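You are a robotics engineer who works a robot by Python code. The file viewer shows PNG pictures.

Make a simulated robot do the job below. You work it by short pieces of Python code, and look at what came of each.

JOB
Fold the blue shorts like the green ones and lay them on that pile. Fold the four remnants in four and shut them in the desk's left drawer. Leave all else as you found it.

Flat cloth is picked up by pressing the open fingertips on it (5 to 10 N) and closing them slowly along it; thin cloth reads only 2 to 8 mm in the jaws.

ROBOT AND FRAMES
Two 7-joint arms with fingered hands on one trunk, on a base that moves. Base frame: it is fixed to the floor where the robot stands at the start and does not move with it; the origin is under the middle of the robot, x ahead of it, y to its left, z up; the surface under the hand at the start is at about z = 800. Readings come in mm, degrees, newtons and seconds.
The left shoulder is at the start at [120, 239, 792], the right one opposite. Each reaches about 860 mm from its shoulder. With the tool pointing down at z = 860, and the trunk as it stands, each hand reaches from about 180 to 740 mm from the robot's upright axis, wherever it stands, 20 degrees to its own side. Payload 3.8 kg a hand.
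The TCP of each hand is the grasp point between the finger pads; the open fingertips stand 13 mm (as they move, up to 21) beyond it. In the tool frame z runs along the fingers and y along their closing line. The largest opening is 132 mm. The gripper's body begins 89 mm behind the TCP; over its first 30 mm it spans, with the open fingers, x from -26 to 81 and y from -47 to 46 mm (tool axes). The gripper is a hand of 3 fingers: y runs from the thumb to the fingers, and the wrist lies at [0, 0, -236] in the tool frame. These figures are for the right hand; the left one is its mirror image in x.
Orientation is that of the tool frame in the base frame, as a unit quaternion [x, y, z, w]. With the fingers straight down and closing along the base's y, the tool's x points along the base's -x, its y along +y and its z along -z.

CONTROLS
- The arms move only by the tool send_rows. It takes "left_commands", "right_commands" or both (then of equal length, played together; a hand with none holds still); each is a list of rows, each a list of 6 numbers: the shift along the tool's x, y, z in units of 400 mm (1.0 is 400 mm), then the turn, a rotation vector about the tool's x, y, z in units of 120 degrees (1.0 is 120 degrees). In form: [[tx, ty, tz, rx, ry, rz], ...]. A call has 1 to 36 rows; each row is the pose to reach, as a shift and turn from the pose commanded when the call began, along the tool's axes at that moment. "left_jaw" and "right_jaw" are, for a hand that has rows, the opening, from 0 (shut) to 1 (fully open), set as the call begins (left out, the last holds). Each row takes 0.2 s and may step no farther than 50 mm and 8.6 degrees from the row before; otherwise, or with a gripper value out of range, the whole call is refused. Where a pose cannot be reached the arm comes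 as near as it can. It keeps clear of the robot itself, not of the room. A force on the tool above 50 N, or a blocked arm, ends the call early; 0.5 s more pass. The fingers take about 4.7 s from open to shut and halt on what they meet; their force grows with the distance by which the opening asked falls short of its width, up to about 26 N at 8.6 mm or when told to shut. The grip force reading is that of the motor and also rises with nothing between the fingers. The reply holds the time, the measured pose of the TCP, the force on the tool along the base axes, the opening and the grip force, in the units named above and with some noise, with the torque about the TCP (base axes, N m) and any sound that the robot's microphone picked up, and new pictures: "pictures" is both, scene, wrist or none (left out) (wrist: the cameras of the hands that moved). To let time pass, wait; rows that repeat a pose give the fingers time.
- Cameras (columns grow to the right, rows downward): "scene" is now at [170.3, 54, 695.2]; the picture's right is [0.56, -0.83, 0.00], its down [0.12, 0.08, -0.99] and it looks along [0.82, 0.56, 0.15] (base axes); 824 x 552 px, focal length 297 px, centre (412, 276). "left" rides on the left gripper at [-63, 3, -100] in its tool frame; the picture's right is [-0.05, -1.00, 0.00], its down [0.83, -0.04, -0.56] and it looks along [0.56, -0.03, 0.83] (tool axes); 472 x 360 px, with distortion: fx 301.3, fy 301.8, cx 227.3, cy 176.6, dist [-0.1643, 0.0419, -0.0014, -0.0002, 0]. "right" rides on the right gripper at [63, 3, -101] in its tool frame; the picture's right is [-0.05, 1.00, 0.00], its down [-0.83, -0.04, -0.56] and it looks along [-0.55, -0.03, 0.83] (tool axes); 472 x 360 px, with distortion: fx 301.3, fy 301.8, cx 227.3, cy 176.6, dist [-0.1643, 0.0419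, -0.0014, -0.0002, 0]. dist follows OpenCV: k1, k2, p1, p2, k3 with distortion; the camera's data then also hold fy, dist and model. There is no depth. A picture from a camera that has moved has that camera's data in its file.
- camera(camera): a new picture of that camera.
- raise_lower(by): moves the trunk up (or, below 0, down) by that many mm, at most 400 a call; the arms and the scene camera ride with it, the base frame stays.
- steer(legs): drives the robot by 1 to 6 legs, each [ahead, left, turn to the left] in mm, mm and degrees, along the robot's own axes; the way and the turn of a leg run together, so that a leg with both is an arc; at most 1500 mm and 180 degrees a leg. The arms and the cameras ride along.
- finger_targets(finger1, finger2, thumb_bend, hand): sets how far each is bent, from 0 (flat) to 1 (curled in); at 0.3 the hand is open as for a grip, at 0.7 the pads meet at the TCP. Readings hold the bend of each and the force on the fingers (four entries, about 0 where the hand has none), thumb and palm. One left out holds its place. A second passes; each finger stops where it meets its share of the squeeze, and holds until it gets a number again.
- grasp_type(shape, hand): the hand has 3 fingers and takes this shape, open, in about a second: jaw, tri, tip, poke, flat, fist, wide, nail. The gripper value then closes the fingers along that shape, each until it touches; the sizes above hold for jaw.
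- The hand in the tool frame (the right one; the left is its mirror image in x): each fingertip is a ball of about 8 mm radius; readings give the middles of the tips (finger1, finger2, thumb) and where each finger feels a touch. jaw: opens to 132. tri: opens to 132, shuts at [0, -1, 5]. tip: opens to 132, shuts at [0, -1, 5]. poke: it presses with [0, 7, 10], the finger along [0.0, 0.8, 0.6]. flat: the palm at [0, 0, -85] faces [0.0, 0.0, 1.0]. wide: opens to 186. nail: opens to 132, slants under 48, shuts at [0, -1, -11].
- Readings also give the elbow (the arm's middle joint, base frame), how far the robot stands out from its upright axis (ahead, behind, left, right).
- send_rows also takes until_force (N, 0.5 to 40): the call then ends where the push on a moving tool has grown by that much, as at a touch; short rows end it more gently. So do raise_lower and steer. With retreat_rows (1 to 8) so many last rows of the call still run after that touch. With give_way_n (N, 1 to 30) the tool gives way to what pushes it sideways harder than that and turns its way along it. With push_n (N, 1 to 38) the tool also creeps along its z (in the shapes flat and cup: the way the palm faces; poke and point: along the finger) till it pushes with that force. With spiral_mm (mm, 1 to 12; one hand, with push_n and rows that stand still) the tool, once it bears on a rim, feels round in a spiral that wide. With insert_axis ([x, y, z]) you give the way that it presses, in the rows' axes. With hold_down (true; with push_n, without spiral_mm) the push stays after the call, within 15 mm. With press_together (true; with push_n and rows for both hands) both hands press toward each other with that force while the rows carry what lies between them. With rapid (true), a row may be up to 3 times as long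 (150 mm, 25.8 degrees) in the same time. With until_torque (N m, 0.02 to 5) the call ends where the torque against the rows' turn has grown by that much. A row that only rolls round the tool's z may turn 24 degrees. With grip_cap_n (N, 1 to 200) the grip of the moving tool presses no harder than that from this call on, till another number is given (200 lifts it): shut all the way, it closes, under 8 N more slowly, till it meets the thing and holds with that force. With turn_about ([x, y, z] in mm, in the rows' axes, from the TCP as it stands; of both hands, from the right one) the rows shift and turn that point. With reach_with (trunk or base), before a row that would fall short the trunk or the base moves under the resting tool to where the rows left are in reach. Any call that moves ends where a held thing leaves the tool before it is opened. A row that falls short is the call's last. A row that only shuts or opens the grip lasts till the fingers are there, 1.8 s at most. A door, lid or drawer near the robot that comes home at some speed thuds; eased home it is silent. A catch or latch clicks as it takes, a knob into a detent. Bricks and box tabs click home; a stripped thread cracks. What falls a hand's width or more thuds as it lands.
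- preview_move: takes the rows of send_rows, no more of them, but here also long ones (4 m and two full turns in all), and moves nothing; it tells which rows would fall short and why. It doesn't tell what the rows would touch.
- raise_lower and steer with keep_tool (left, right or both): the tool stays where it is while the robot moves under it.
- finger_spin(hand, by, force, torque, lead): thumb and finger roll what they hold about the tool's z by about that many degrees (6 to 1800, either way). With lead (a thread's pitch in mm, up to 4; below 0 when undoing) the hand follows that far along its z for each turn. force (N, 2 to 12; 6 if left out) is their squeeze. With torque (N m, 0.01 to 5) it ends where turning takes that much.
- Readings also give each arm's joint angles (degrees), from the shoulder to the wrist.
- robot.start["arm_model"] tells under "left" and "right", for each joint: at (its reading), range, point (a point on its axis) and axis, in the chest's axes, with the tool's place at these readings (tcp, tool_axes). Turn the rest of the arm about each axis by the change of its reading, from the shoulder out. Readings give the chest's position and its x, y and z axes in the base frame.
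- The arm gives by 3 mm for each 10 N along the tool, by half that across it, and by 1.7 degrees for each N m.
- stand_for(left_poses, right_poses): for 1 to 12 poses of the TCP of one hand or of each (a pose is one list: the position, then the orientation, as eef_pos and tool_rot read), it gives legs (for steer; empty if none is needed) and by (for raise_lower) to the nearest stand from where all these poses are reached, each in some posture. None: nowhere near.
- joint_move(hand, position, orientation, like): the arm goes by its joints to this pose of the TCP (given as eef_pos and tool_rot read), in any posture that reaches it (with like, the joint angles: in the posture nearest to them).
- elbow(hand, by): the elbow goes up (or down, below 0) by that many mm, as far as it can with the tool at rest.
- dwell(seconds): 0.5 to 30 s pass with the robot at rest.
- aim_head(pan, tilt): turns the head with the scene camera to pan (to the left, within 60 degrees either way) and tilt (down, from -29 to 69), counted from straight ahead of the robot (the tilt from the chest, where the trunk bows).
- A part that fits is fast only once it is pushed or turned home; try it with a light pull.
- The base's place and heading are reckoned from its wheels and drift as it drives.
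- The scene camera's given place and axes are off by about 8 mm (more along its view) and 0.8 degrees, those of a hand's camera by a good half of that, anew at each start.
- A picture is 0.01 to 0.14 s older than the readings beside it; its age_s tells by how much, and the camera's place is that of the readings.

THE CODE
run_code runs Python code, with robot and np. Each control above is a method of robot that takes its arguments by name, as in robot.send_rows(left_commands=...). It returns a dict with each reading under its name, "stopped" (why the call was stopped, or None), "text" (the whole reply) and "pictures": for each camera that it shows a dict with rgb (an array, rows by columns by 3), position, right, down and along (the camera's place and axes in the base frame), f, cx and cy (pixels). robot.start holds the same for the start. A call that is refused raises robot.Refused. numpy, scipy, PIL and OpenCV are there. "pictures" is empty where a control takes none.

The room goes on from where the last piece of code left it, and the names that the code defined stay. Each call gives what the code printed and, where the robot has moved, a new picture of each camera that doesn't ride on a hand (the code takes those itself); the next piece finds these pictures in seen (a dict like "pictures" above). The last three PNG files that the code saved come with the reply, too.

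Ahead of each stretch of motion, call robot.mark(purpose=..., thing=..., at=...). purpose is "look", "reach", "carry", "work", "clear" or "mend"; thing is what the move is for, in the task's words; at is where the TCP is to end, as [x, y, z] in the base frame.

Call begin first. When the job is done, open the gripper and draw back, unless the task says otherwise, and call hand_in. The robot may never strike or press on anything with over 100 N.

Request:
begin()

```text
The code runs in /workdir/runs/start0.
time: 0.0
left_eef_pos: [302.9, 441.9, 840.3]
left_tool_rot: [-0.002, 1.0, 0.003, 0.003]
left_force: [0.0, 0.0, 0.0]
left_moment: [0.0, 0.0, 0.0]
left_gripper_width: 131.9
left_finger_force: 0.1
left_shape: jaw
left_bend: [0.3, 0.3, 0.3]
left_finger forces: [0.0, 0.0, 0.1, 0.0, 0.1, 0.0]
left_fingertips: [[-11.5, 74.7, 5.5], [12.2, 73.4, 4.6], [0.1, -74.9, 4.1]]
left_joint angles: [-66.7, 77.2, 146.8, 112.8, -50.0, 115.4, -66.4]
left_elbow: [54.0, 523.9, 931.0]
right_eef_pos: [432.1, 83.7, 873.5]
right_tool_rot: [0.001, 1.0, -0.004, -0.002]
right_force: [0.0, 0.0, 0.0]
right_moment: [0.0, 0.0, 0.0]
right_gripper_width: 131.9
right_finger_force: 0.1
right_shape: jaw
right_bend: [0.3, 0.3, 0.3]
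right_finger forces: [0.0, 0.0, 0.0, 0.0, 0.1, 0.0]
right_fingertips: [[11.8, 74.6, 4.7], [-11.7, 73.6, 4.7], [-0.3, -74.9, 4.6]]
right_joint angles: [166.7, 29.6, -62.7, 75.7, 118.8, -115.4, 3.3]
right_elbow: [420.9, -179.0, 972.1]
trunk travel left (down, up): [-87.0, 394.0]
robot x, y, heading: [-2.1, -1.8, 0.2]
stands out: [500.0, 300.0, 600.0, 290.0]
chest position: [110.9, 0.0, 784.4]
chest axes: [[0.7039, 0.0, -0.7103], [0.0, 1.0, 0.0], [0.7103, 0.0, 0.7039]]
head pan, tilt: [34.3, -8.4]
at 0 s; pictures: scene
```

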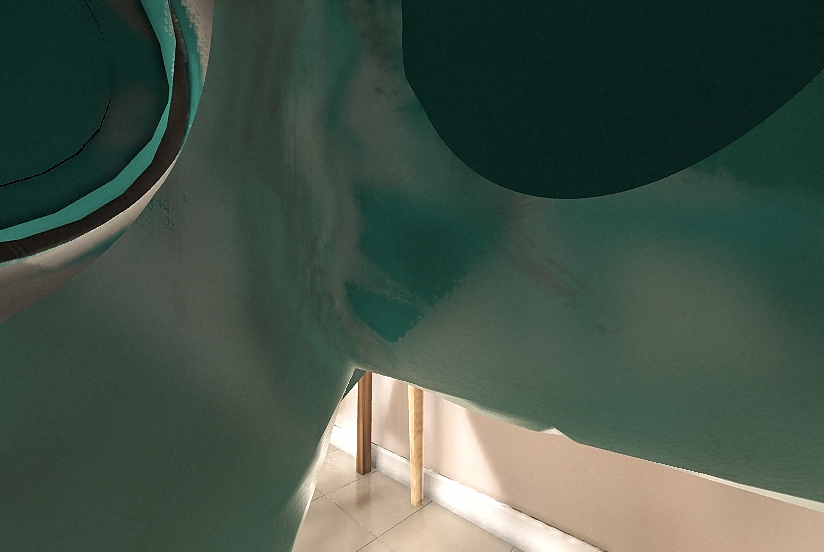

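```python
from PIL import Image
import json
def show(d,depth=0):
    for k,v in d.items():
        if isinstance(v,dict):
            print(' '*depth+str(k)+':'); show(v,depth+2)
        elif isinstance(v,np.ndarray) and v.ndim==3: print(' '*depth,k,v.shape)
        else: print(' '*depth,k,v)
show(robot.start)
for c in ['left','right']:
    r=robot.camera(camera=c)
    Image.fromarray(r['pictures'][c]['rgb']).resize((944,720)).save(c+'.png')
    print({k:v for k,v in r['pictures'][c].items() if k!='rgb'})
print(dir(robot))
```

```text
stopped None
 text time: 0.0
left_eef_pos: [302.9, 441.9, 840.3]
left_tool_rot: [-0.002, 1.0, 0.003, 0.003]
left_force: [0.0, 0.0, 0.0]
left_moment: [0.0, 0.0, 0.0]
left_gripper_width: 131.9
left_finger_force: 0.1
left_shape: jaw
left_bend: [0.3, 0.3, 0.3]
left_finger forces: [0.0, 0.0, 0.1, 0.0, 0.1, 0.0]
left_fingertips: [[-11.5, 74.7, 5.5], [12.2, 73.4, 4.6], [0.1, -74.9, 4.1]]
left_joint angles: [-66.7, 77.2, 146.8, 112.8, -50.0, 115.4, -66.4]
left_elbow: [54.0, 523.9, 931.0]
right_eef_pos: [432.1, 83.7, 873.5]
right_tool_rot: [0.001, 1.0, -0.004, -0.002]
right_force: [0.0, 0.0, 0.0]
right_moment: [0.0, 0.0, 0.0]
right_gripper_width: 131.9
right_finger_force: 0.1
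right_shape: jaw
right_bend: [0.3, 0.3, 0.3]
right_finger forces: [0.0, 0.0, 0.0, 0.0, 0.1, 0.0]
right_fingertips: [[11.8, 74.6, 4.7], [-11.7, 73.6, 4.7], [-0.3, -74.9, 4.6]]
right_joint angles: [166.7, 29.6, -62.7, 75.7, 118.8, -115.4, 3.3]
right_elbow: [420.9, -179.0, 972.1]
trunk travel left (down, up): [-87.0, 394.0]
robot x, y, heading: [-2.1, -1.8, 0.2]
stands out: [500.0, 300.0, 600.0, 290.0]
chest position: [110.9, 0.0, 784.4]
chest axes: [[0.7039, 0.0, -0.7103], [0.0, 1.0, 0.0], [0.7103, 0.0, 0.7039]]
head pan, tilt: [34.3, -8.4]
 time 0.0
 left_eef_pos [302.9, 441.9, 840.3]
 left_tool_rot [-0.002, 1.0, 0.003, 0.003]
 left_force [0.0, 0.0, 0.0]
 left_moment [0.0, 0.0, 0.0]
 left_gripper_width 131.9
 left_finger_force 0.1
 left_shape jaw
 left_bend [0.3, 0.3, 0.3]
 left_finger forces [0.0, 0.0, 0.1, 0.0, 0.1, 0.0]
 left_fingertips [[-11.5, 74.7, 5.5], [12.2, 73.4, 4.6], [0.1, -74.9, 4.1]]
 left_joint angles [-66.7, 77.2, 146.8, 112.8, -50.0, 115.4, -66.4]
 left_elbow [54.0, 523.9, 931.0]
 right_eef_pos [432.1, 83.7, 873.5]
 right_tool_rot [0.001, 1.0, -0.004, -0.002]
 right_force [0.0, 0.0, 0.0]
 right_moment [0.0, 0.0, 0.0]
 right_gripper_width 131.9
 right_finger_force 0.1
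 right_shape jaw
 right_bend [0.3, 0.3, 0.3]
 right_finger forces [0.0, 0.0, 0.0, 0.0, 0.1, 0.0]
 right_fingertips [[11.8, 74.6, 4.7], [-11.7, 73.6, 4.7], [-0.3, -74.9, 4.6]]
 right_joint angles [166.7, 29.6, -62.7, 75.7, 118.8, -115.4, 3.3]
 right_elbow [420.9, -179.0, 972.1]
 trunk travel left (down, up) [-87.0, 394.0]
 robot x, y, heading [-2.1, -1.8, 0.2]
 stands out [500.0, 300.0, 600.0, 290.0]
 chest position [110.9, 0.0, 784.4]
 chest axes [[0.7039, 0.0, -0.7103], [0.0, 1.0, 0.0], [0.7103, 0.0, 0.7039]]
 head pan, tilt [34.3, -8.4]
pictures:
  scene:
     position [170.3  54.  695.2]
     right [ 0.564  -0.8258  0.    ]
     down [ 0.1203  0.0822 -0.9893]
     along [0.817  0.558  0.1457]
     f 297.2
     cx 412.0
     cy 276.0
     age_s 0.046
     rgb (552, 824, 3)
  right:
     position [369.7  87.9 974.7]
     right [ 0.0532  0.9986 -0.0078]
     down [ 0.8323 -0.04    0.5528]
     along [ 0.5517 -0.0359 -0.8333]
     f 301.3
     cx 227.3
     cy 176.6
     fy 301.8
     dist [-0.1643  0.0419 -0.0014 -0.0002  0.    ]
     model radial
     age_s 0.033
     rgb (360, 472, 3)
  left:
     position [365.6 443.  942.5]
     right [ 0.0562 -0.9984 -0.0067]
     down [-0.8339 -0.0507  0.5496]
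     along [-0.549  -0.0252 -0.8354]
     f 301.3
     cx 227.3
     cy 176.6
     fy 301.8
     dist [-0.1643  0.0419 -0.0014 -0.0002  0.    ]
     model radial
     age_s 0.034
     rgb (360, 472, 3)
arm_model:
  left:
     at [-66.67, 77.18, 146.76, 112.78, -49.96, 115.43, -66.36]
     range [[-66.0, 170.0], [-23.0, 147.0], [-147.0, 147.0], [2.0, 144.0], [-164.0, 164.0], [-115.0, 115.0], [-172.0, 172.0]]
     point [[20.0, 173.9, 0.0], [1.3, 239.3, 11.8], [-43.1, 324.9, 18.2], [-143.7, 524.2, 62.7], [-128.9, 513.7, 160.7], [-73.4, 440.4, 341.0], [-34.1, 440.8, 302.5]]
     axis [[0.0, -0.9553, -0.2955], [0.396, 0.2714, -0.8772], [0.4592, -0.8858, -0.0667], [0.8821, 0.4636, -0.0833], [-0.2744, 0.362, -0.8909], [0.2744, 0.9174, 0.2883], [-0.7146, -0.0061, 0.6995]]
     slides [False, False, False, False, False, False, False]
     tcp [95.5, 441.9, 175.7]
     tool_axes [[-0.6995, -0.0034, -0.7146], [-0.0067, 1.0, 0.0019], [0.7146, 0.0061, -0.6995]]
  right:
     at [166.7, 29.57, -62.75, 75.66, 118.78, -115.37, 3.34]
     range [[-66.0, 170.0], [-23.0, 147.0], [-147.0, 147.0], [2.0, 144.0], [-164.0, 164.0], [-115.0, 115.0], [-172.0, 172.0]]
     point [[20.0, -173.9, 0.0], [24.7, -231.0, 38.5], [46.4, -223.7, 132.4], [85.3, -179.4, 352.3], [62.9, -97.7, 404.8], [-4.6, 85.6, 457.7], [34.3, 85.2, 418.9]]
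     axis [[0.0, -0.9553, 0.2955], [0.9732, -0.068, -0.2198], [0.2247, 0.0761, 0.9715], [-0.8877, -0.3951, 0.2363], [-0.3336, 0.9058, 0.2612], [0.7055, 0.0561, 0.7065], [0.708, -0.0086, -0.7062]]
     slides [False, False, False, False, False, False, False]
     tcp [162.7, 83.6, 290.8]
     tool_axes [[-0.7062, 0.0022, -0.708], [0.0076, 1.0, -0.0045], [0.708, -0.0086, -0.7062]]
{'position': array([365.6, 443. , 942.5]), 'right': array([ 0.0562, -0.9984, -0.0067]), 'down': array([-0.8339, -0.0507,  0.5496]), 'along': array([-0.549 , -0.0252, -0.8354]), 'f': 301.3, 'cx': 227.3, 'cy': 176.6, 'fy': 301.8, 'dist': array([-0.1643,  0.0419, -0.0014, -0.0002,  0.    ]), 'model': 'radial', 'age_s': 0.034}
{'position': array([369.7,  87.9, 974.7]), 'right': array([ 0.0532,  0.9986, -0.0078]), 'down': array([ 0.8323, -0.04  ,  0.5528]), 'along': array([ 0.5517, -0.0359, -0.8333]), 'f': 301.3, 'cx': 227.3, 'cy': 176.6, 'fy': 301.8, 'dist': array([-0.1643,  0.0419, -0.0014, -0.0002,  0.    ]), 'model': 'radial', 'age_s': 0.033}
['Refused', '__class__', '__delattr__', '__dict__', '__dir__', '__doc__', '__eq__', '__firstlineno__', '__format__', '__ge__', '__getattr__', '__getattribute__', '__getstate__', '__gt__', '__hash__', '__init__', '__init_subclass__', '__le__', '__lt__', '__module__', '__ne__', '__new__', '__reduce__', '__reduce_ex__', '__repr__', '__setattr__', '__sizeof__', '__static_attributes__', '__str__', '__subclasshook__', '__weakref__', '_answer', '_n', 'start']
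at 0 s; pictures: left.png, right.png
```

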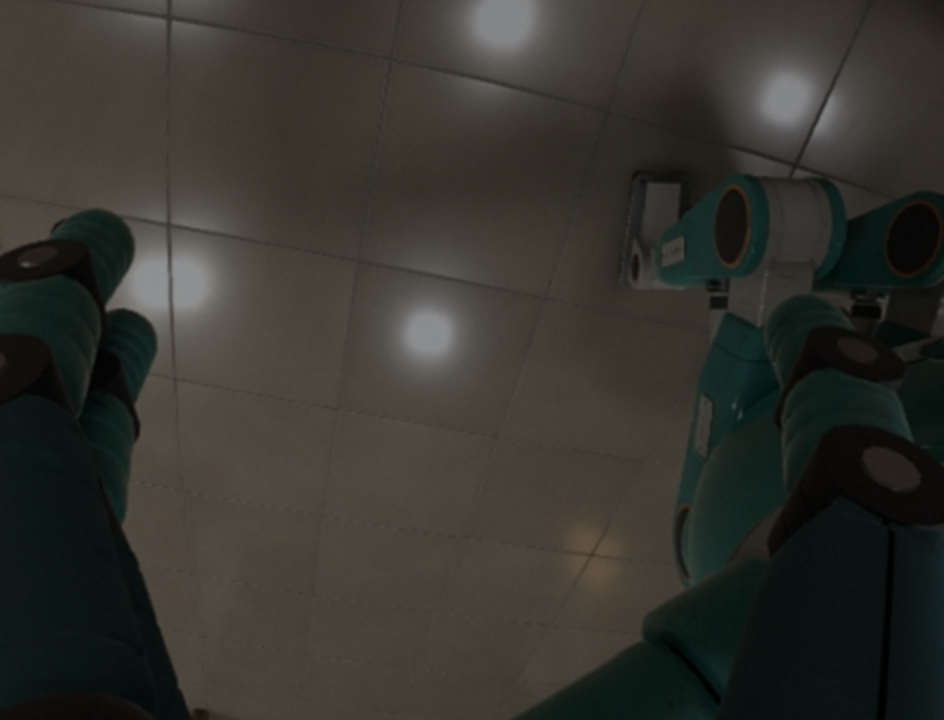

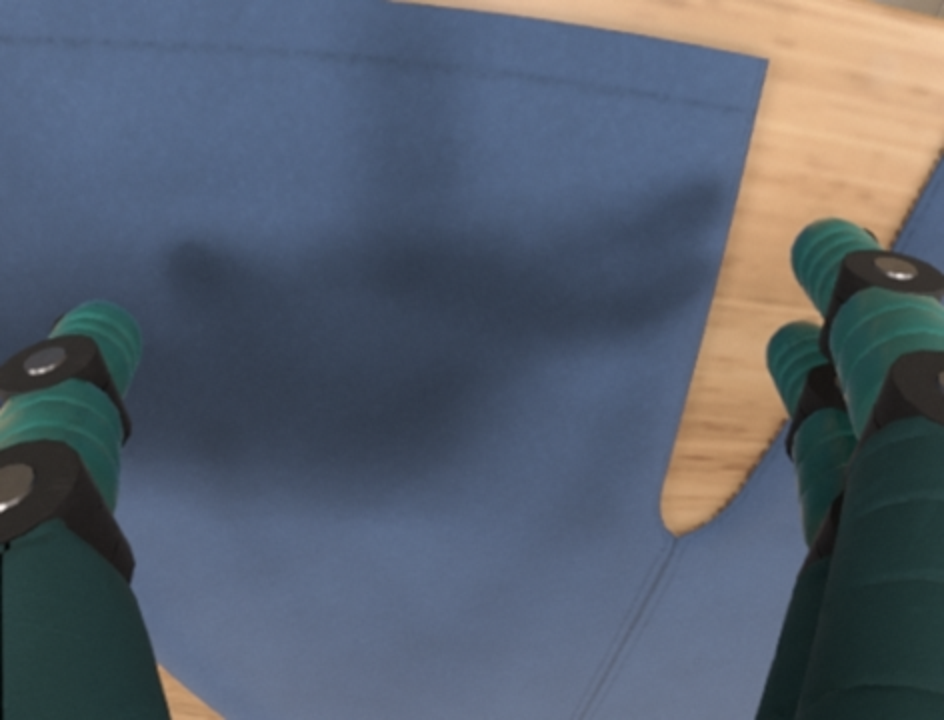

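```python
robot.mark(purpose="look", thing="the table with the shorts and remnants", at=[432,84,1250])
r=robot.raise_lower(by=380)
print(r['text'])
r=robot.aim_head(pan=0,tilt=35)
print(r['text'])
print({k:v for k,v in r['pictures']['scene'].items() if k!='rgb'})
```

```text
time: 5.6
left_eef_pos: [124.6, 441.1, 1325.3]
left_tool_rot: [-0.001, 0.954, 0.002, 0.298]
left_force: [0.0, -0.4, 0.2]
left_moment: [0.08, 0.04, 0.03]
left_gripper_width: 131.9
left_finger_force: 0.0
left_shape: jaw
left_bend: [0.3, 0.3, 0.3]
left_finger forces: [0.0, 0.1, 0.0, 0.1, 0.1, 0.0]
left_fingertips: [[-11.5, 74.7, 5.5], [12.2, 73.4, 4.6], [0.1, -74.9, 4.1]]
left_joint angles: [-66.5, 77.2, 146.7, 112.9, -50.0, 115.2, -66.3]
left_elbow: [-133.1, 524.0, 1260.2]
right_eef_pos: [432.6, 83.3, 1252.4]
right_tool_rot: [0.001, 1.0, -0.006, -0.003]
right_force: [-0.3, -0.1, -0.1]
right_moment: [0.03, -0.05, -0.01]
right_gripper_width: 131.9
right_finger_force: 0.0
right_shape: jaw
right_bend: [0.3, 0.3, 0.3]
right_finger forces: [0.0, 0.0, 0.0, 0.0, 0.0, 0.0]
right_fingertips: [[11.8, 74.6, 4.7], [-11.7, 73.6, 4.7], [-0.3, -74.9, 4.6]]
right_joint angles: [131.6, 18.6, -62.4, 49.8, 108.0, -115.4, -22.5]
right_elbow: [306.1, -149.0, 1356.0]
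trunk travel left (down, up): [-467.0, 14.0]
robot x, y, heading: [-2.1, -1.8, 0.2]
stands out: [480.0, 280.0, 600.0, 310.0]
chest position: [-3.9, 0.0, 1171.2]
chest axes: [[0.9811, 0.0, -0.1936], [0.0, 1.0, 0.0], [0.1936, 0.0, 0.9811]]
head pan, tilt: [34.3, -0.1]
the left hand was carried 178.0 mm aside
time: 7.0
left_eef_pos: [124.3, 441.1, 1325.6]
left_tool_rot: [-0.001, 0.954, 0.002, 0.299]
left_force: [0.0, -0.3, 0.2]
left_moment: [0.08, 0.03, 0.03]
left_gripper_width: 131.9
left_finger_force: 0.0
left_shape: jaw
left_bend: [0.3, 0.3, 0.3]
left_finger forces: [0.0, 0.1, 0.1, 0.0, 0.0, 0.0]
left_fingertips: [[-11.5, 74.7, 5.5], [12.2, 73.4, 4.6], [0.1, -74.9, 4.1]]
left_joint angles: [-66.5, 77.2, 146.8, 112.9, -49.9, 115.2, -66.4]
left_elbow: [-133.1, 524.0, 1260.2]
right_eef_pos: [432.5, 83.3, 1253.1]
right_tool_rot: [0.001, 1.0, -0.006, -0.002]
right_force: [-0.1, -0.1, 0.0]
right_moment: [0.02, -0.02, 0.0]
right_gripper_width: 131.9
right_finger_force: 0.0
right_shape: jaw
right_bend: [0.3, 0.3, 0.3]
right_finger forces: [0.1, 0.0, 0.1, 0.0, 0.0, 0.0]
right_fingertips: [[11.8, 74.6, 4.7], [-11.7, 73.6, 4.7], [-0.3, -74.9, 4.6]]
right_joint angles: [131.6, 18.6, -62.4, 49.8, 108.0, -115.5, -22.5]
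right_elbow: [304.8, -149.0, 1356.9]
trunk travel left (down, up): [-467.0, 14.0]
robot x, y, heading: [-2.1, -1.8, 0.2]
stands out: [480.0, 280.0, 600.0, 310.0]
chest position: [-3.9, 0.0, 1171.2]
chest axes: [[0.9811, 0.0, -0.1936], [0.0, 1.0, 0.0], [0.1936, 0.0, 0.9811]]
head pan, tilt: [-0.1, 34.9]
{'position': array([ 2.0440e+02, -1.0000e-01,  1.0337e+03]), 'right': array([-0.0014, -1.    ,  0.    ]), 'down': array([-5.724e-01,  8.000e-04, -8.200e-01]), 'along': array([ 0.82  , -0.0011, -0.5724]), 'f': 297.2, 'cx': 412.0, 'cy': 276.0, 'age_s': 0.046}
at 7 s; pictures: scene
```

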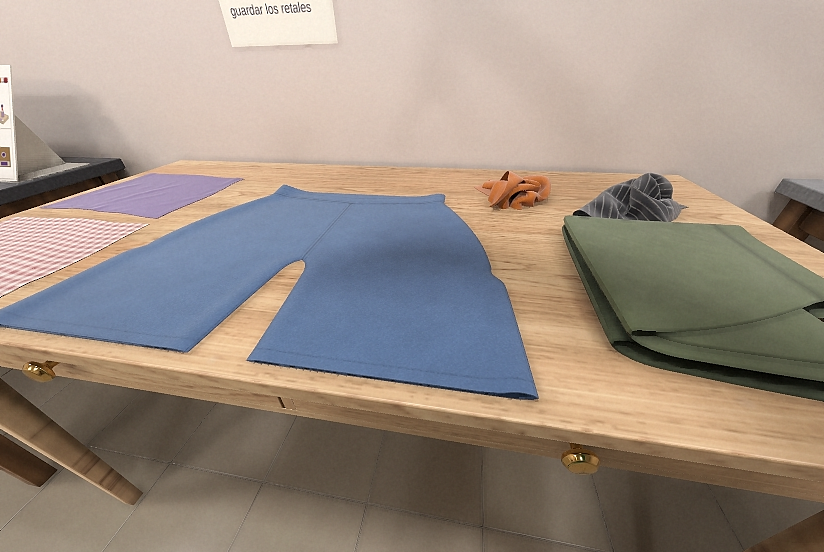

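```python
import cv2, pickle
P={}
def snap(c,name=None,scale=2):
    r=robot.camera(camera=c); p=r['pictures'][c]
    name=name or c
    P[name]=p
    im=Image.fromarray(p['rgb']); im=im.resize((int(im.width*scale),int(im.height*scale)),Image.LANCZOS); im.save(name+'.png')
    return p
snap('scene','s0'); snap('right','r0'); snap('left','l0')
```

```text
at 7 s; pictures: s0.png, r0.png, l0.png
```

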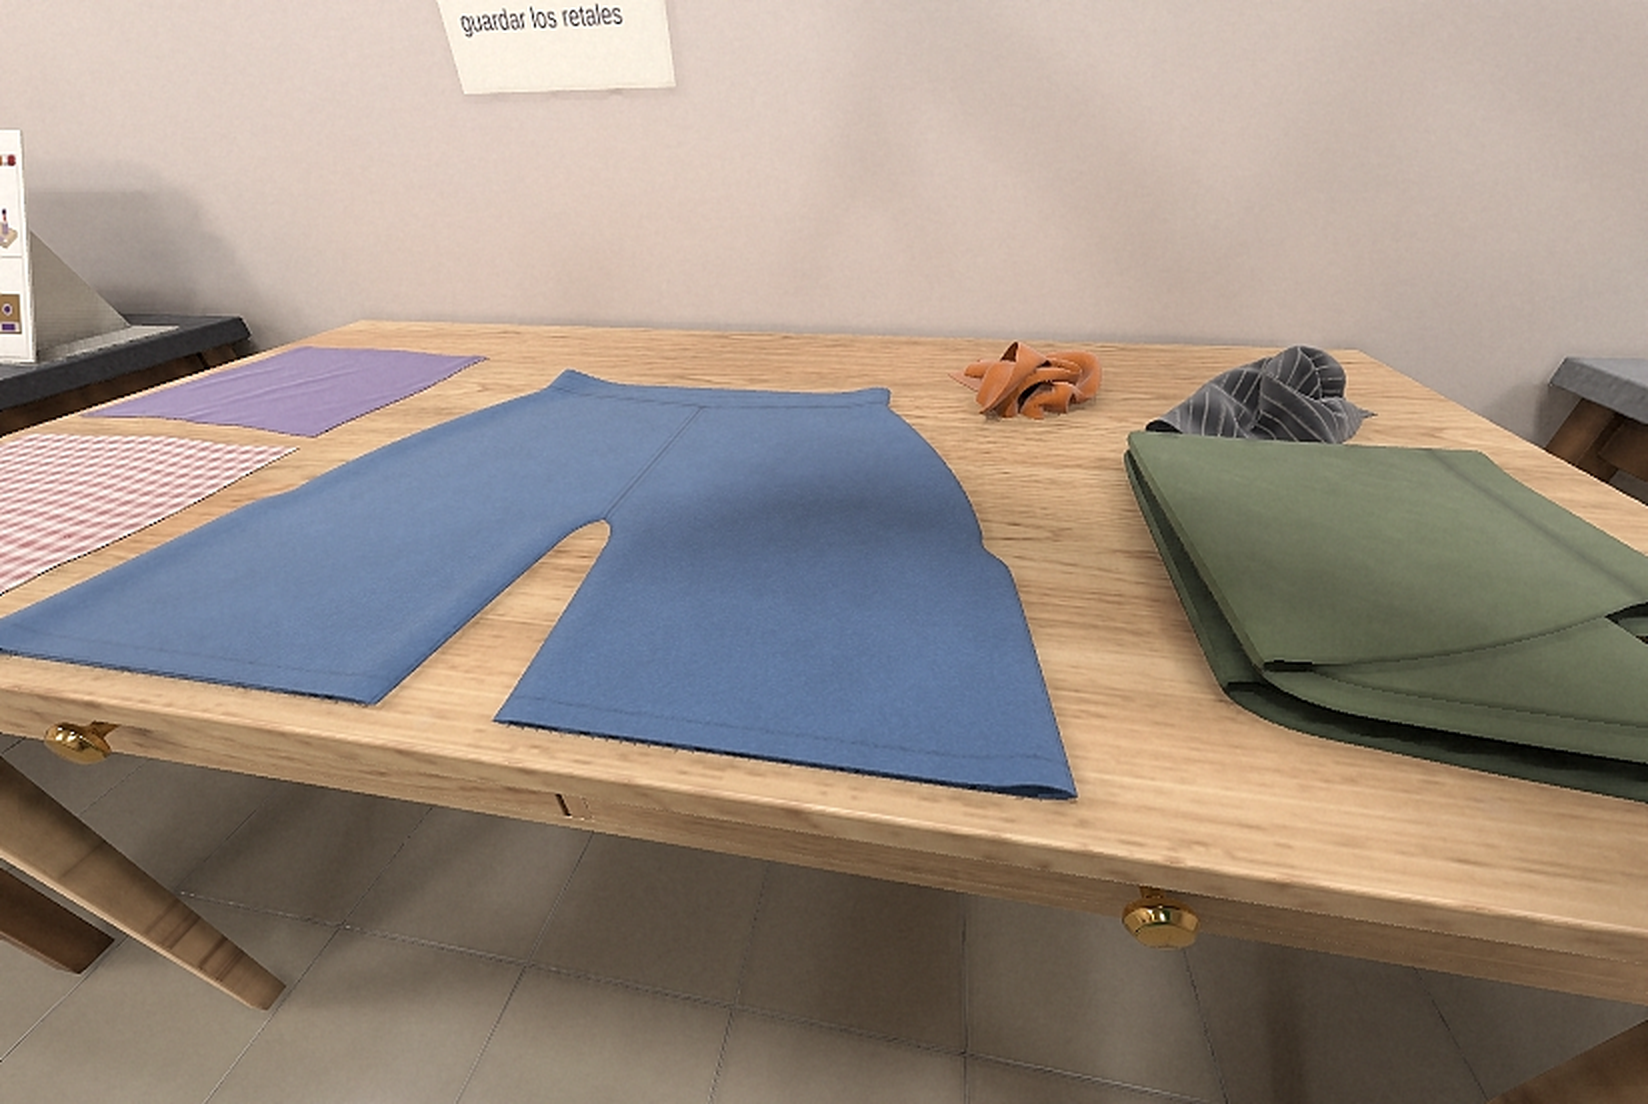

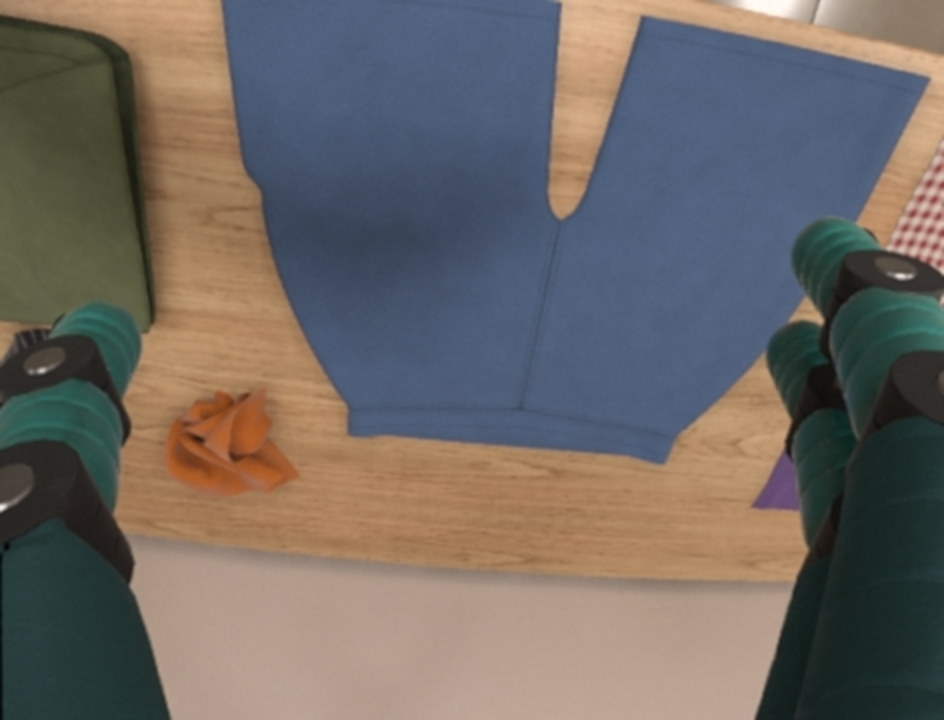

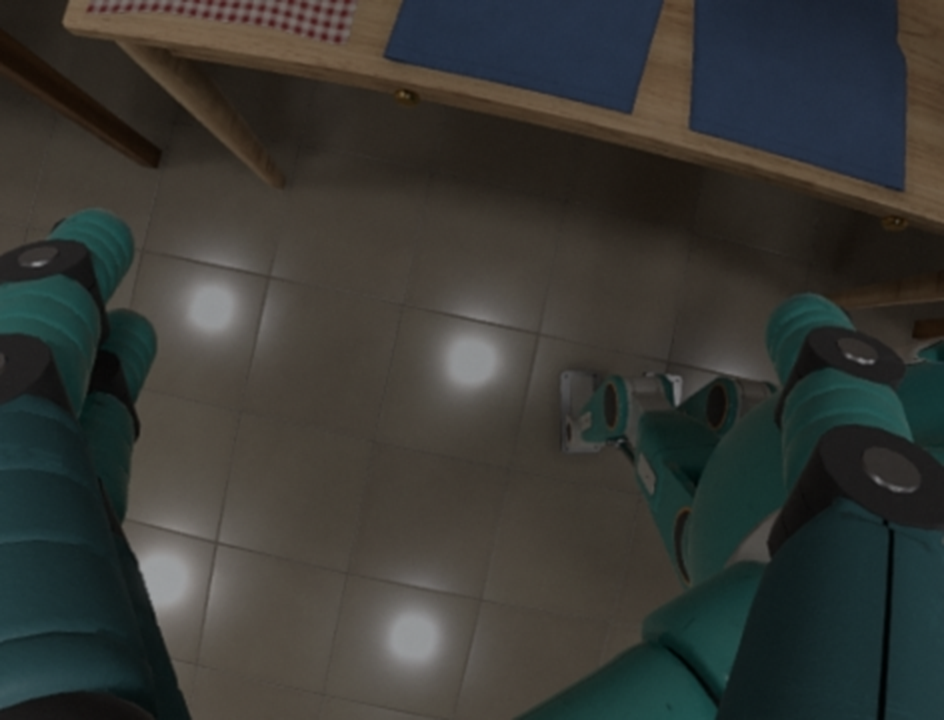

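```python
from scipy.spatial.transform import Rotation as Rot, Slerp
def proj(p,X):
    X=np.asarray(X,float); d=X-p['position']
    x=d@p['right']; y=d@p['down']; z=d@p['along']
    zz=np.where(z>1,z,np.nan)
    a=x/zz; b=y/zz
    if 'dist' in p and p['dist'] is not None:
        k1,k2,p1,p2,k3=p['dist']; r2=a*a+b*b
        bad=r2>1.6
        s=1+k1*r2+k2*r2*r2+k3*r2**3
        a,b=a*s+2*p1*a*b+p2*(r2+2*a*a), b*s+p1*(r2+2*b*b)+2*p2*a*b
        a=np.where(bad,np.nan,a)
    return np.stack([p['f']*a+p['cx'],p.get('fy',p['f'])*b+p['cy']],-1)
def ray(p,u,v):
    if 'dist' in p and p['dist'] is not None:
        K=np.array([[p['f'],0,p['cx']],[0,p['fy'],p['cy']],[0,0,1]])
        a,b=cv2.undistortPointsIter(np.array([[[u,v]]],float),K,np.array(p['dist'],float),None,None,(3,100,1e-9))[0,0] if hasattr(cv2,'undistortPointsIter') else cv2.undistortPoints(np.array([[[u,v]]],float),K,np.array(p['dist'],float))[0,0]
    else: a=(u-p['cx'])/p['f']; b=(v-p['cy'])/p['f']
    d=a*p['right']+b*p['down']+p['along']; return d/np.linalg.norm(d)
def hit(p,u,v,z=800,s=1):
    if s!=1: u=(u+.5)/s-.5; v=(v+.5)/s-.5
    d=ray(p,u,v); t=(z-p['position'][2])/d[2]; return p['position']+t*d
def tri(*obs):
    A=np.zeros((3,3)); b=np.zeros(3); rs=[]
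    for p,u,v,s in obs:
        d=ray(p,(u+.5)/s-.5,(v+.5)/s-.5); M=np.eye(3)-np.outer(d,d); A+=M; b+=M@p['position']; rs.append((M,p['position']))
    X=np.linalg.solve(A,b); return X,[float(np.linalg.norm(M@(X-o))) for M,o in rs]
def top(p,name,xr=(300,1250),yr=(-650,950),z=800,res=1.0,grid=100,save=True):
    xs=np.arange(xr[1],xr[0],-res); ys=np.arange(yr[1],yr[0],-res)
    Y,X=np.meshgrid(ys,xs); W=np.stack([X,Y,np.full_like(X,z,dtype=float)],-1)
    uv=np.nan_to_num(proj(p,W),nan=-100).astype(np.float32)
    im=cv2.remap(p['rgb'],uv[...,0],uv[...,1],cv2.INTER_CUBIC)
    raw=im.copy()
    if grid:
        ov=im.copy()
        for x in range(int(np.ceil(xr[0]/grid))*grid,xr[1]+1,grid):
            r_=int((xr[1]-x)/res); cv2.line(ov,(0,r_),(im.shape[1],r_),(255,255,255),1)
        for y in range(int(np.ceil(yr[0]/grid))*grid,yr[1]+1,grid):
            c_=int((yr[1]-y)/res); cv2.line(ov,(c_,0),(c_,im.shape[0]),(255,255,255),1)
        im=cv2.addWeighted(ov,.35,im,.65,0)
        for x in range(int(np.ceil(xr[0]/grid))*grid,xr[1]+1,grid):
            cv2.putText(im,str(x),(2,int((xr[1]-x)/res)-2),0,.45,(255,255,0),1)
        for y in range(int(np.ceil(yr[0]/grid))*grid,yr[1]+1,grid):
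            cv2.putText(im,str(y),(int((yr[1]-y)/res)+2,12),0,.45,(255,255,0),1)
    if save: Image.fromarray(im).save(name+'.png')
    return im if grid else raw
robot.mark(purpose="look", thing="the green pile and the remnants", at=[432,84,1253])
r=robot.aim_head(pan=-40,tilt=30); snap('scene','s1')
r=robot.aim_head(pan=35,tilt=22); snap('scene','s2')
top(P['r0'],'t0')
```

```text
at 10 s; pictures: scene, s1.png, s2.png, t0.png
```

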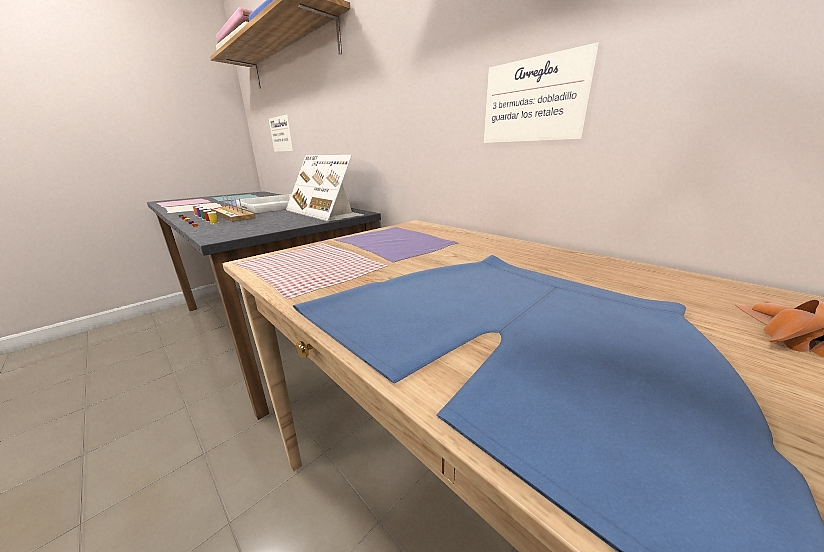

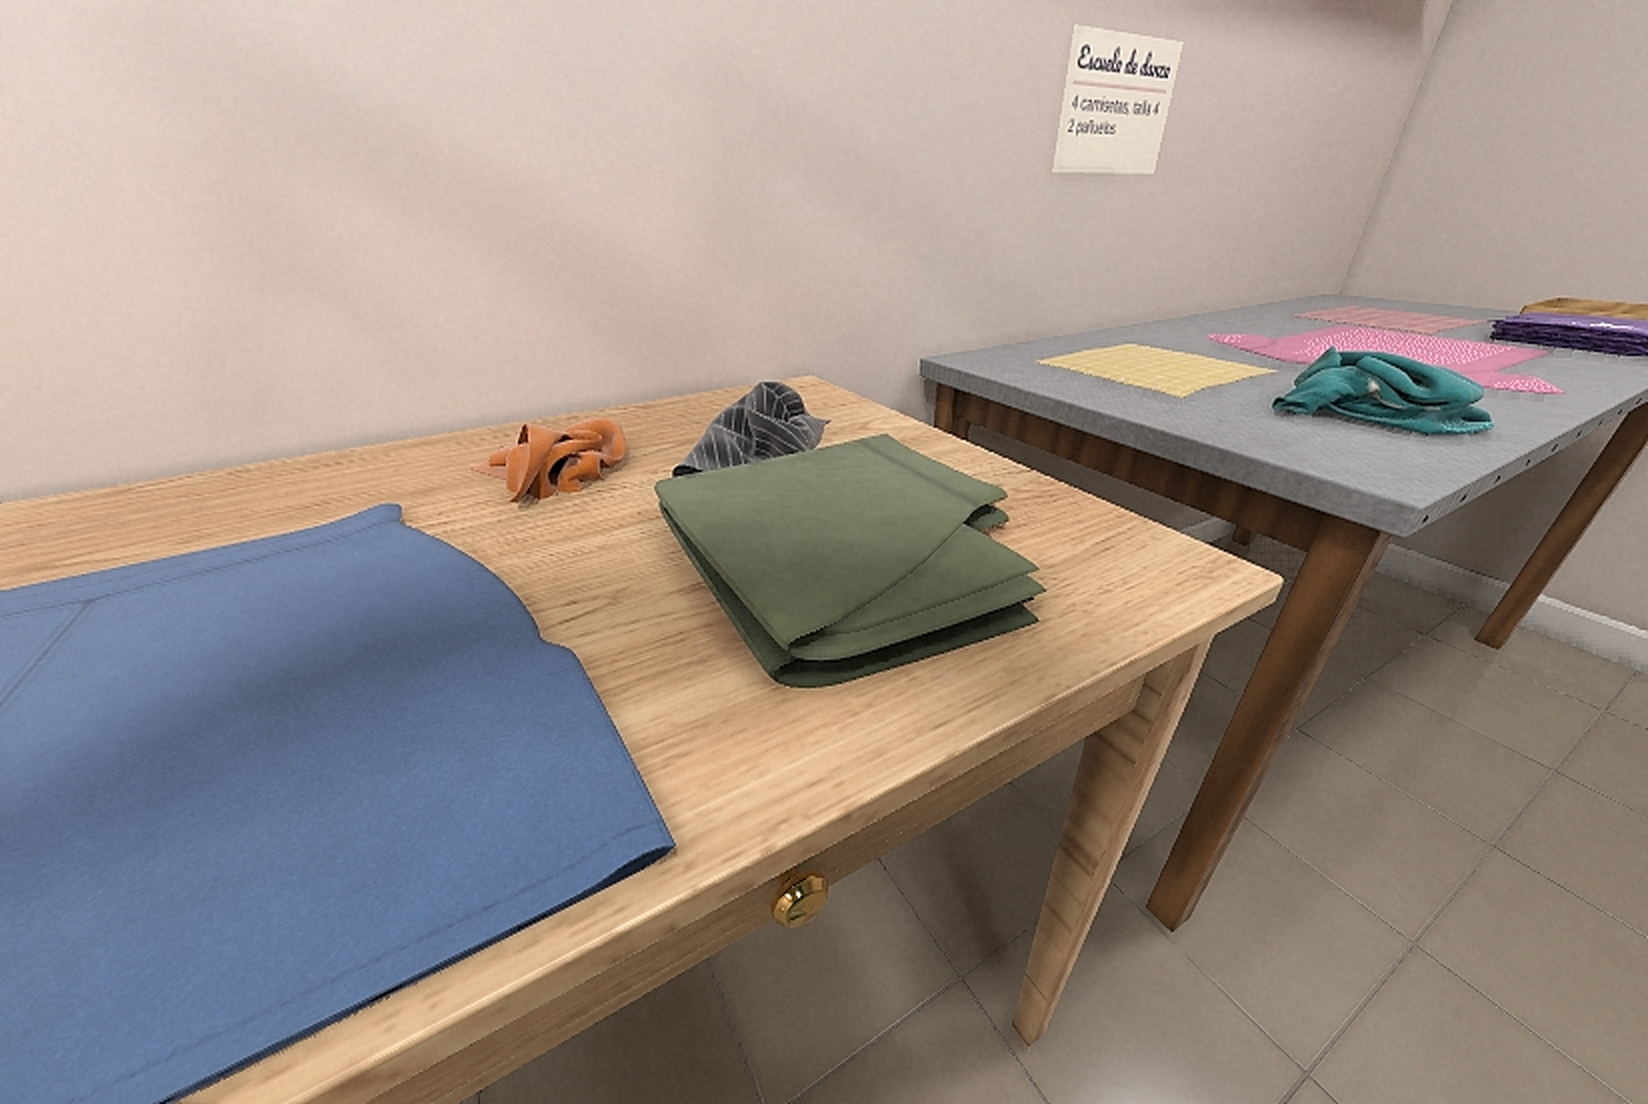

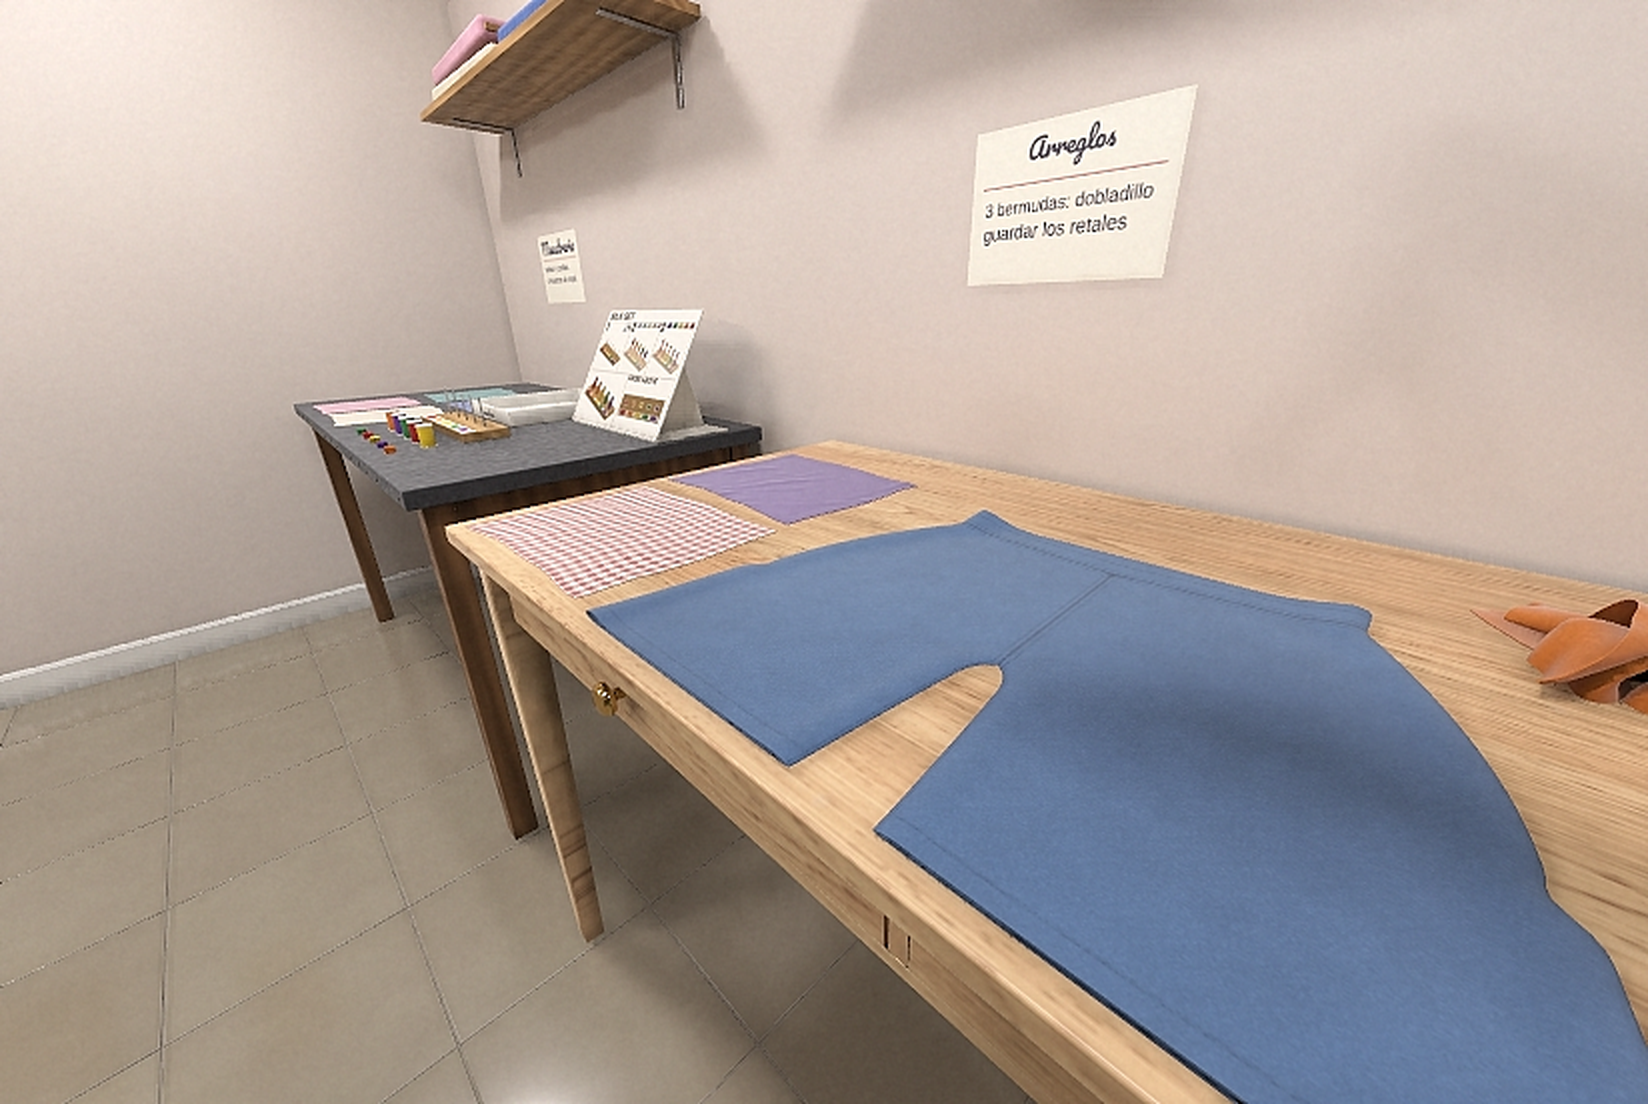

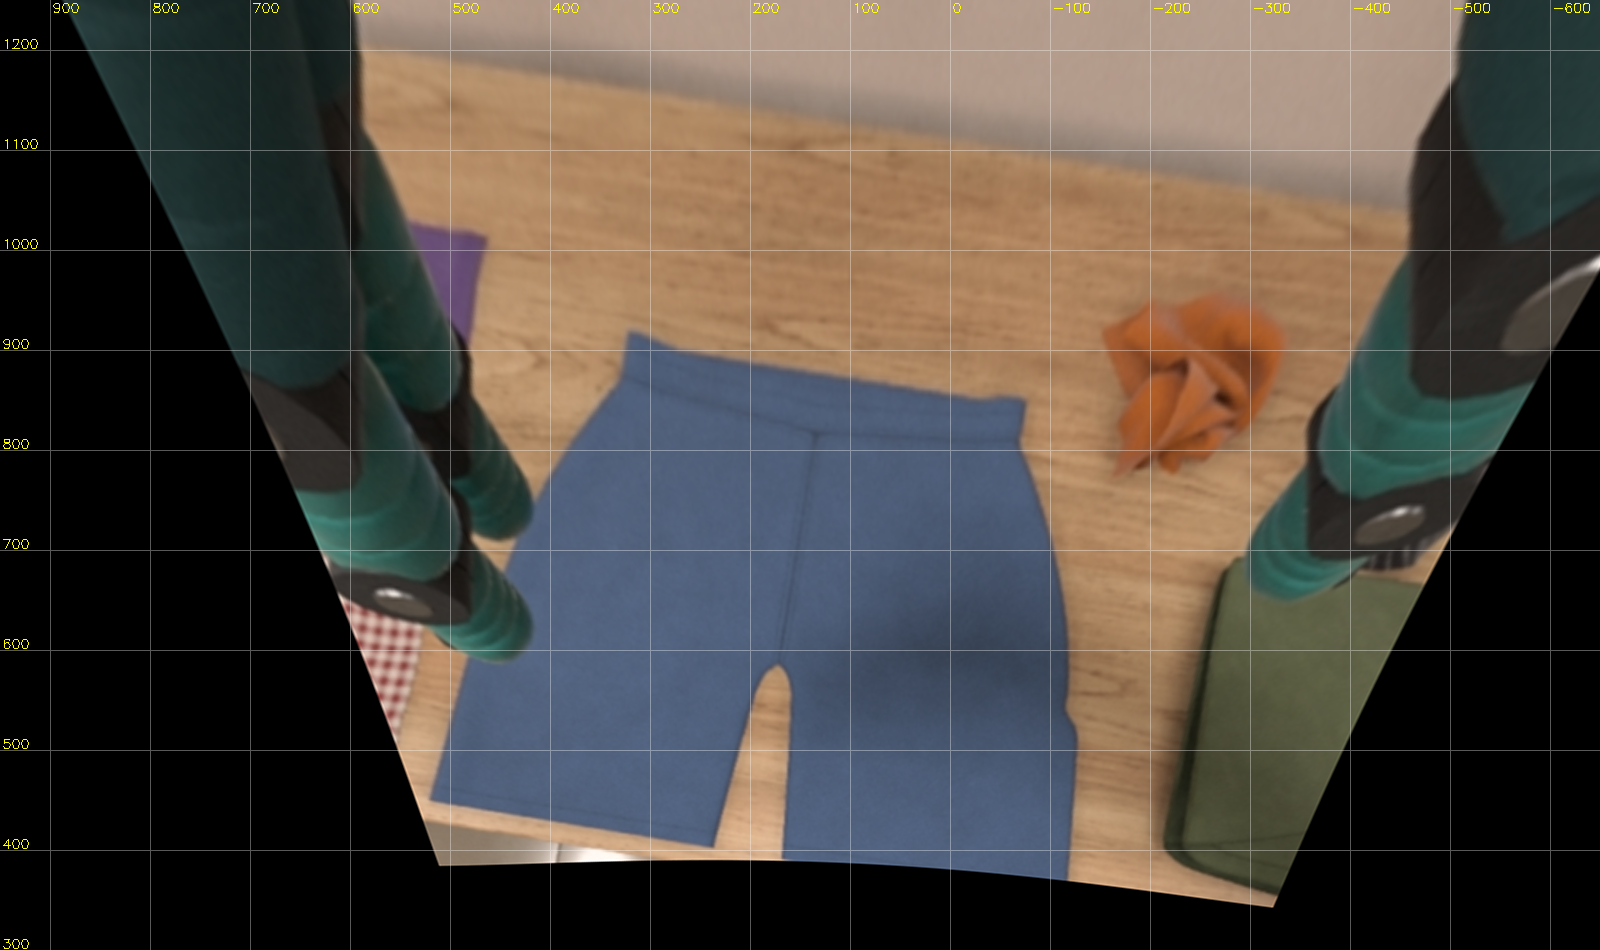

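```python
top(P['s1'],'t1',xr=(200,1100),yr=(-750,200),res=.8)
top(P['s2'],'t2',xr=(250,1300),yr=(-200,1000),res=1)
im=Image.fromarray(P['s1']['rgb']).crop((310,180,550,360)).resize((1440,1080),Image.LANCZOS); im.save('g.png')
# desk height by triangulation
print(tri((P['s0'],497,720,2),(P['r0'],560,2,2)))
print(tri((P['s0'],375,705,2),(P['r0'],641,16,2),(P['l0'],631,113,2)))
print(tri((P['s0'],607,519,2),(P['r0'],561,220,2)))
print(tri((P['s0'],1077,797,2),(P['l0'],903,190,2)))
print('knobL',tri((P['s0'],75,742,2),(P['l0'],405,97,2)))
print('knobR',tri((P['s0'],1160,922,2),(P['l0'],893,222,2)))
```

```text
(array([394.07909475, 164.02546085, 799.88458492]), [4.572841228837452, 4.5728412288374045])
(array([410.50584405, 236.81670788, 793.47463924]), [4.478120280425923, 6.888432543500986, 5.013890656326905])
(array([590.15256418, 169.88439398, 794.47124236]), [4.579681286683754, 4.579681286683972])
(array([ 354.99482907, -109.81861509,  801.53953696]), [1.5035211455088882, 1.5035211455090922])
knobL (array([459.25080377, 503.56976043, 700.23456315]), [0.676595363623945, 0.676595363624116])
knobR (array([ 340.00941396, -165.19624121,  717.9543294 ]), [0.3959453908041027, 0.3959453908041978])
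at 10 s; pictures: t1.png, t2.png, g.png
```

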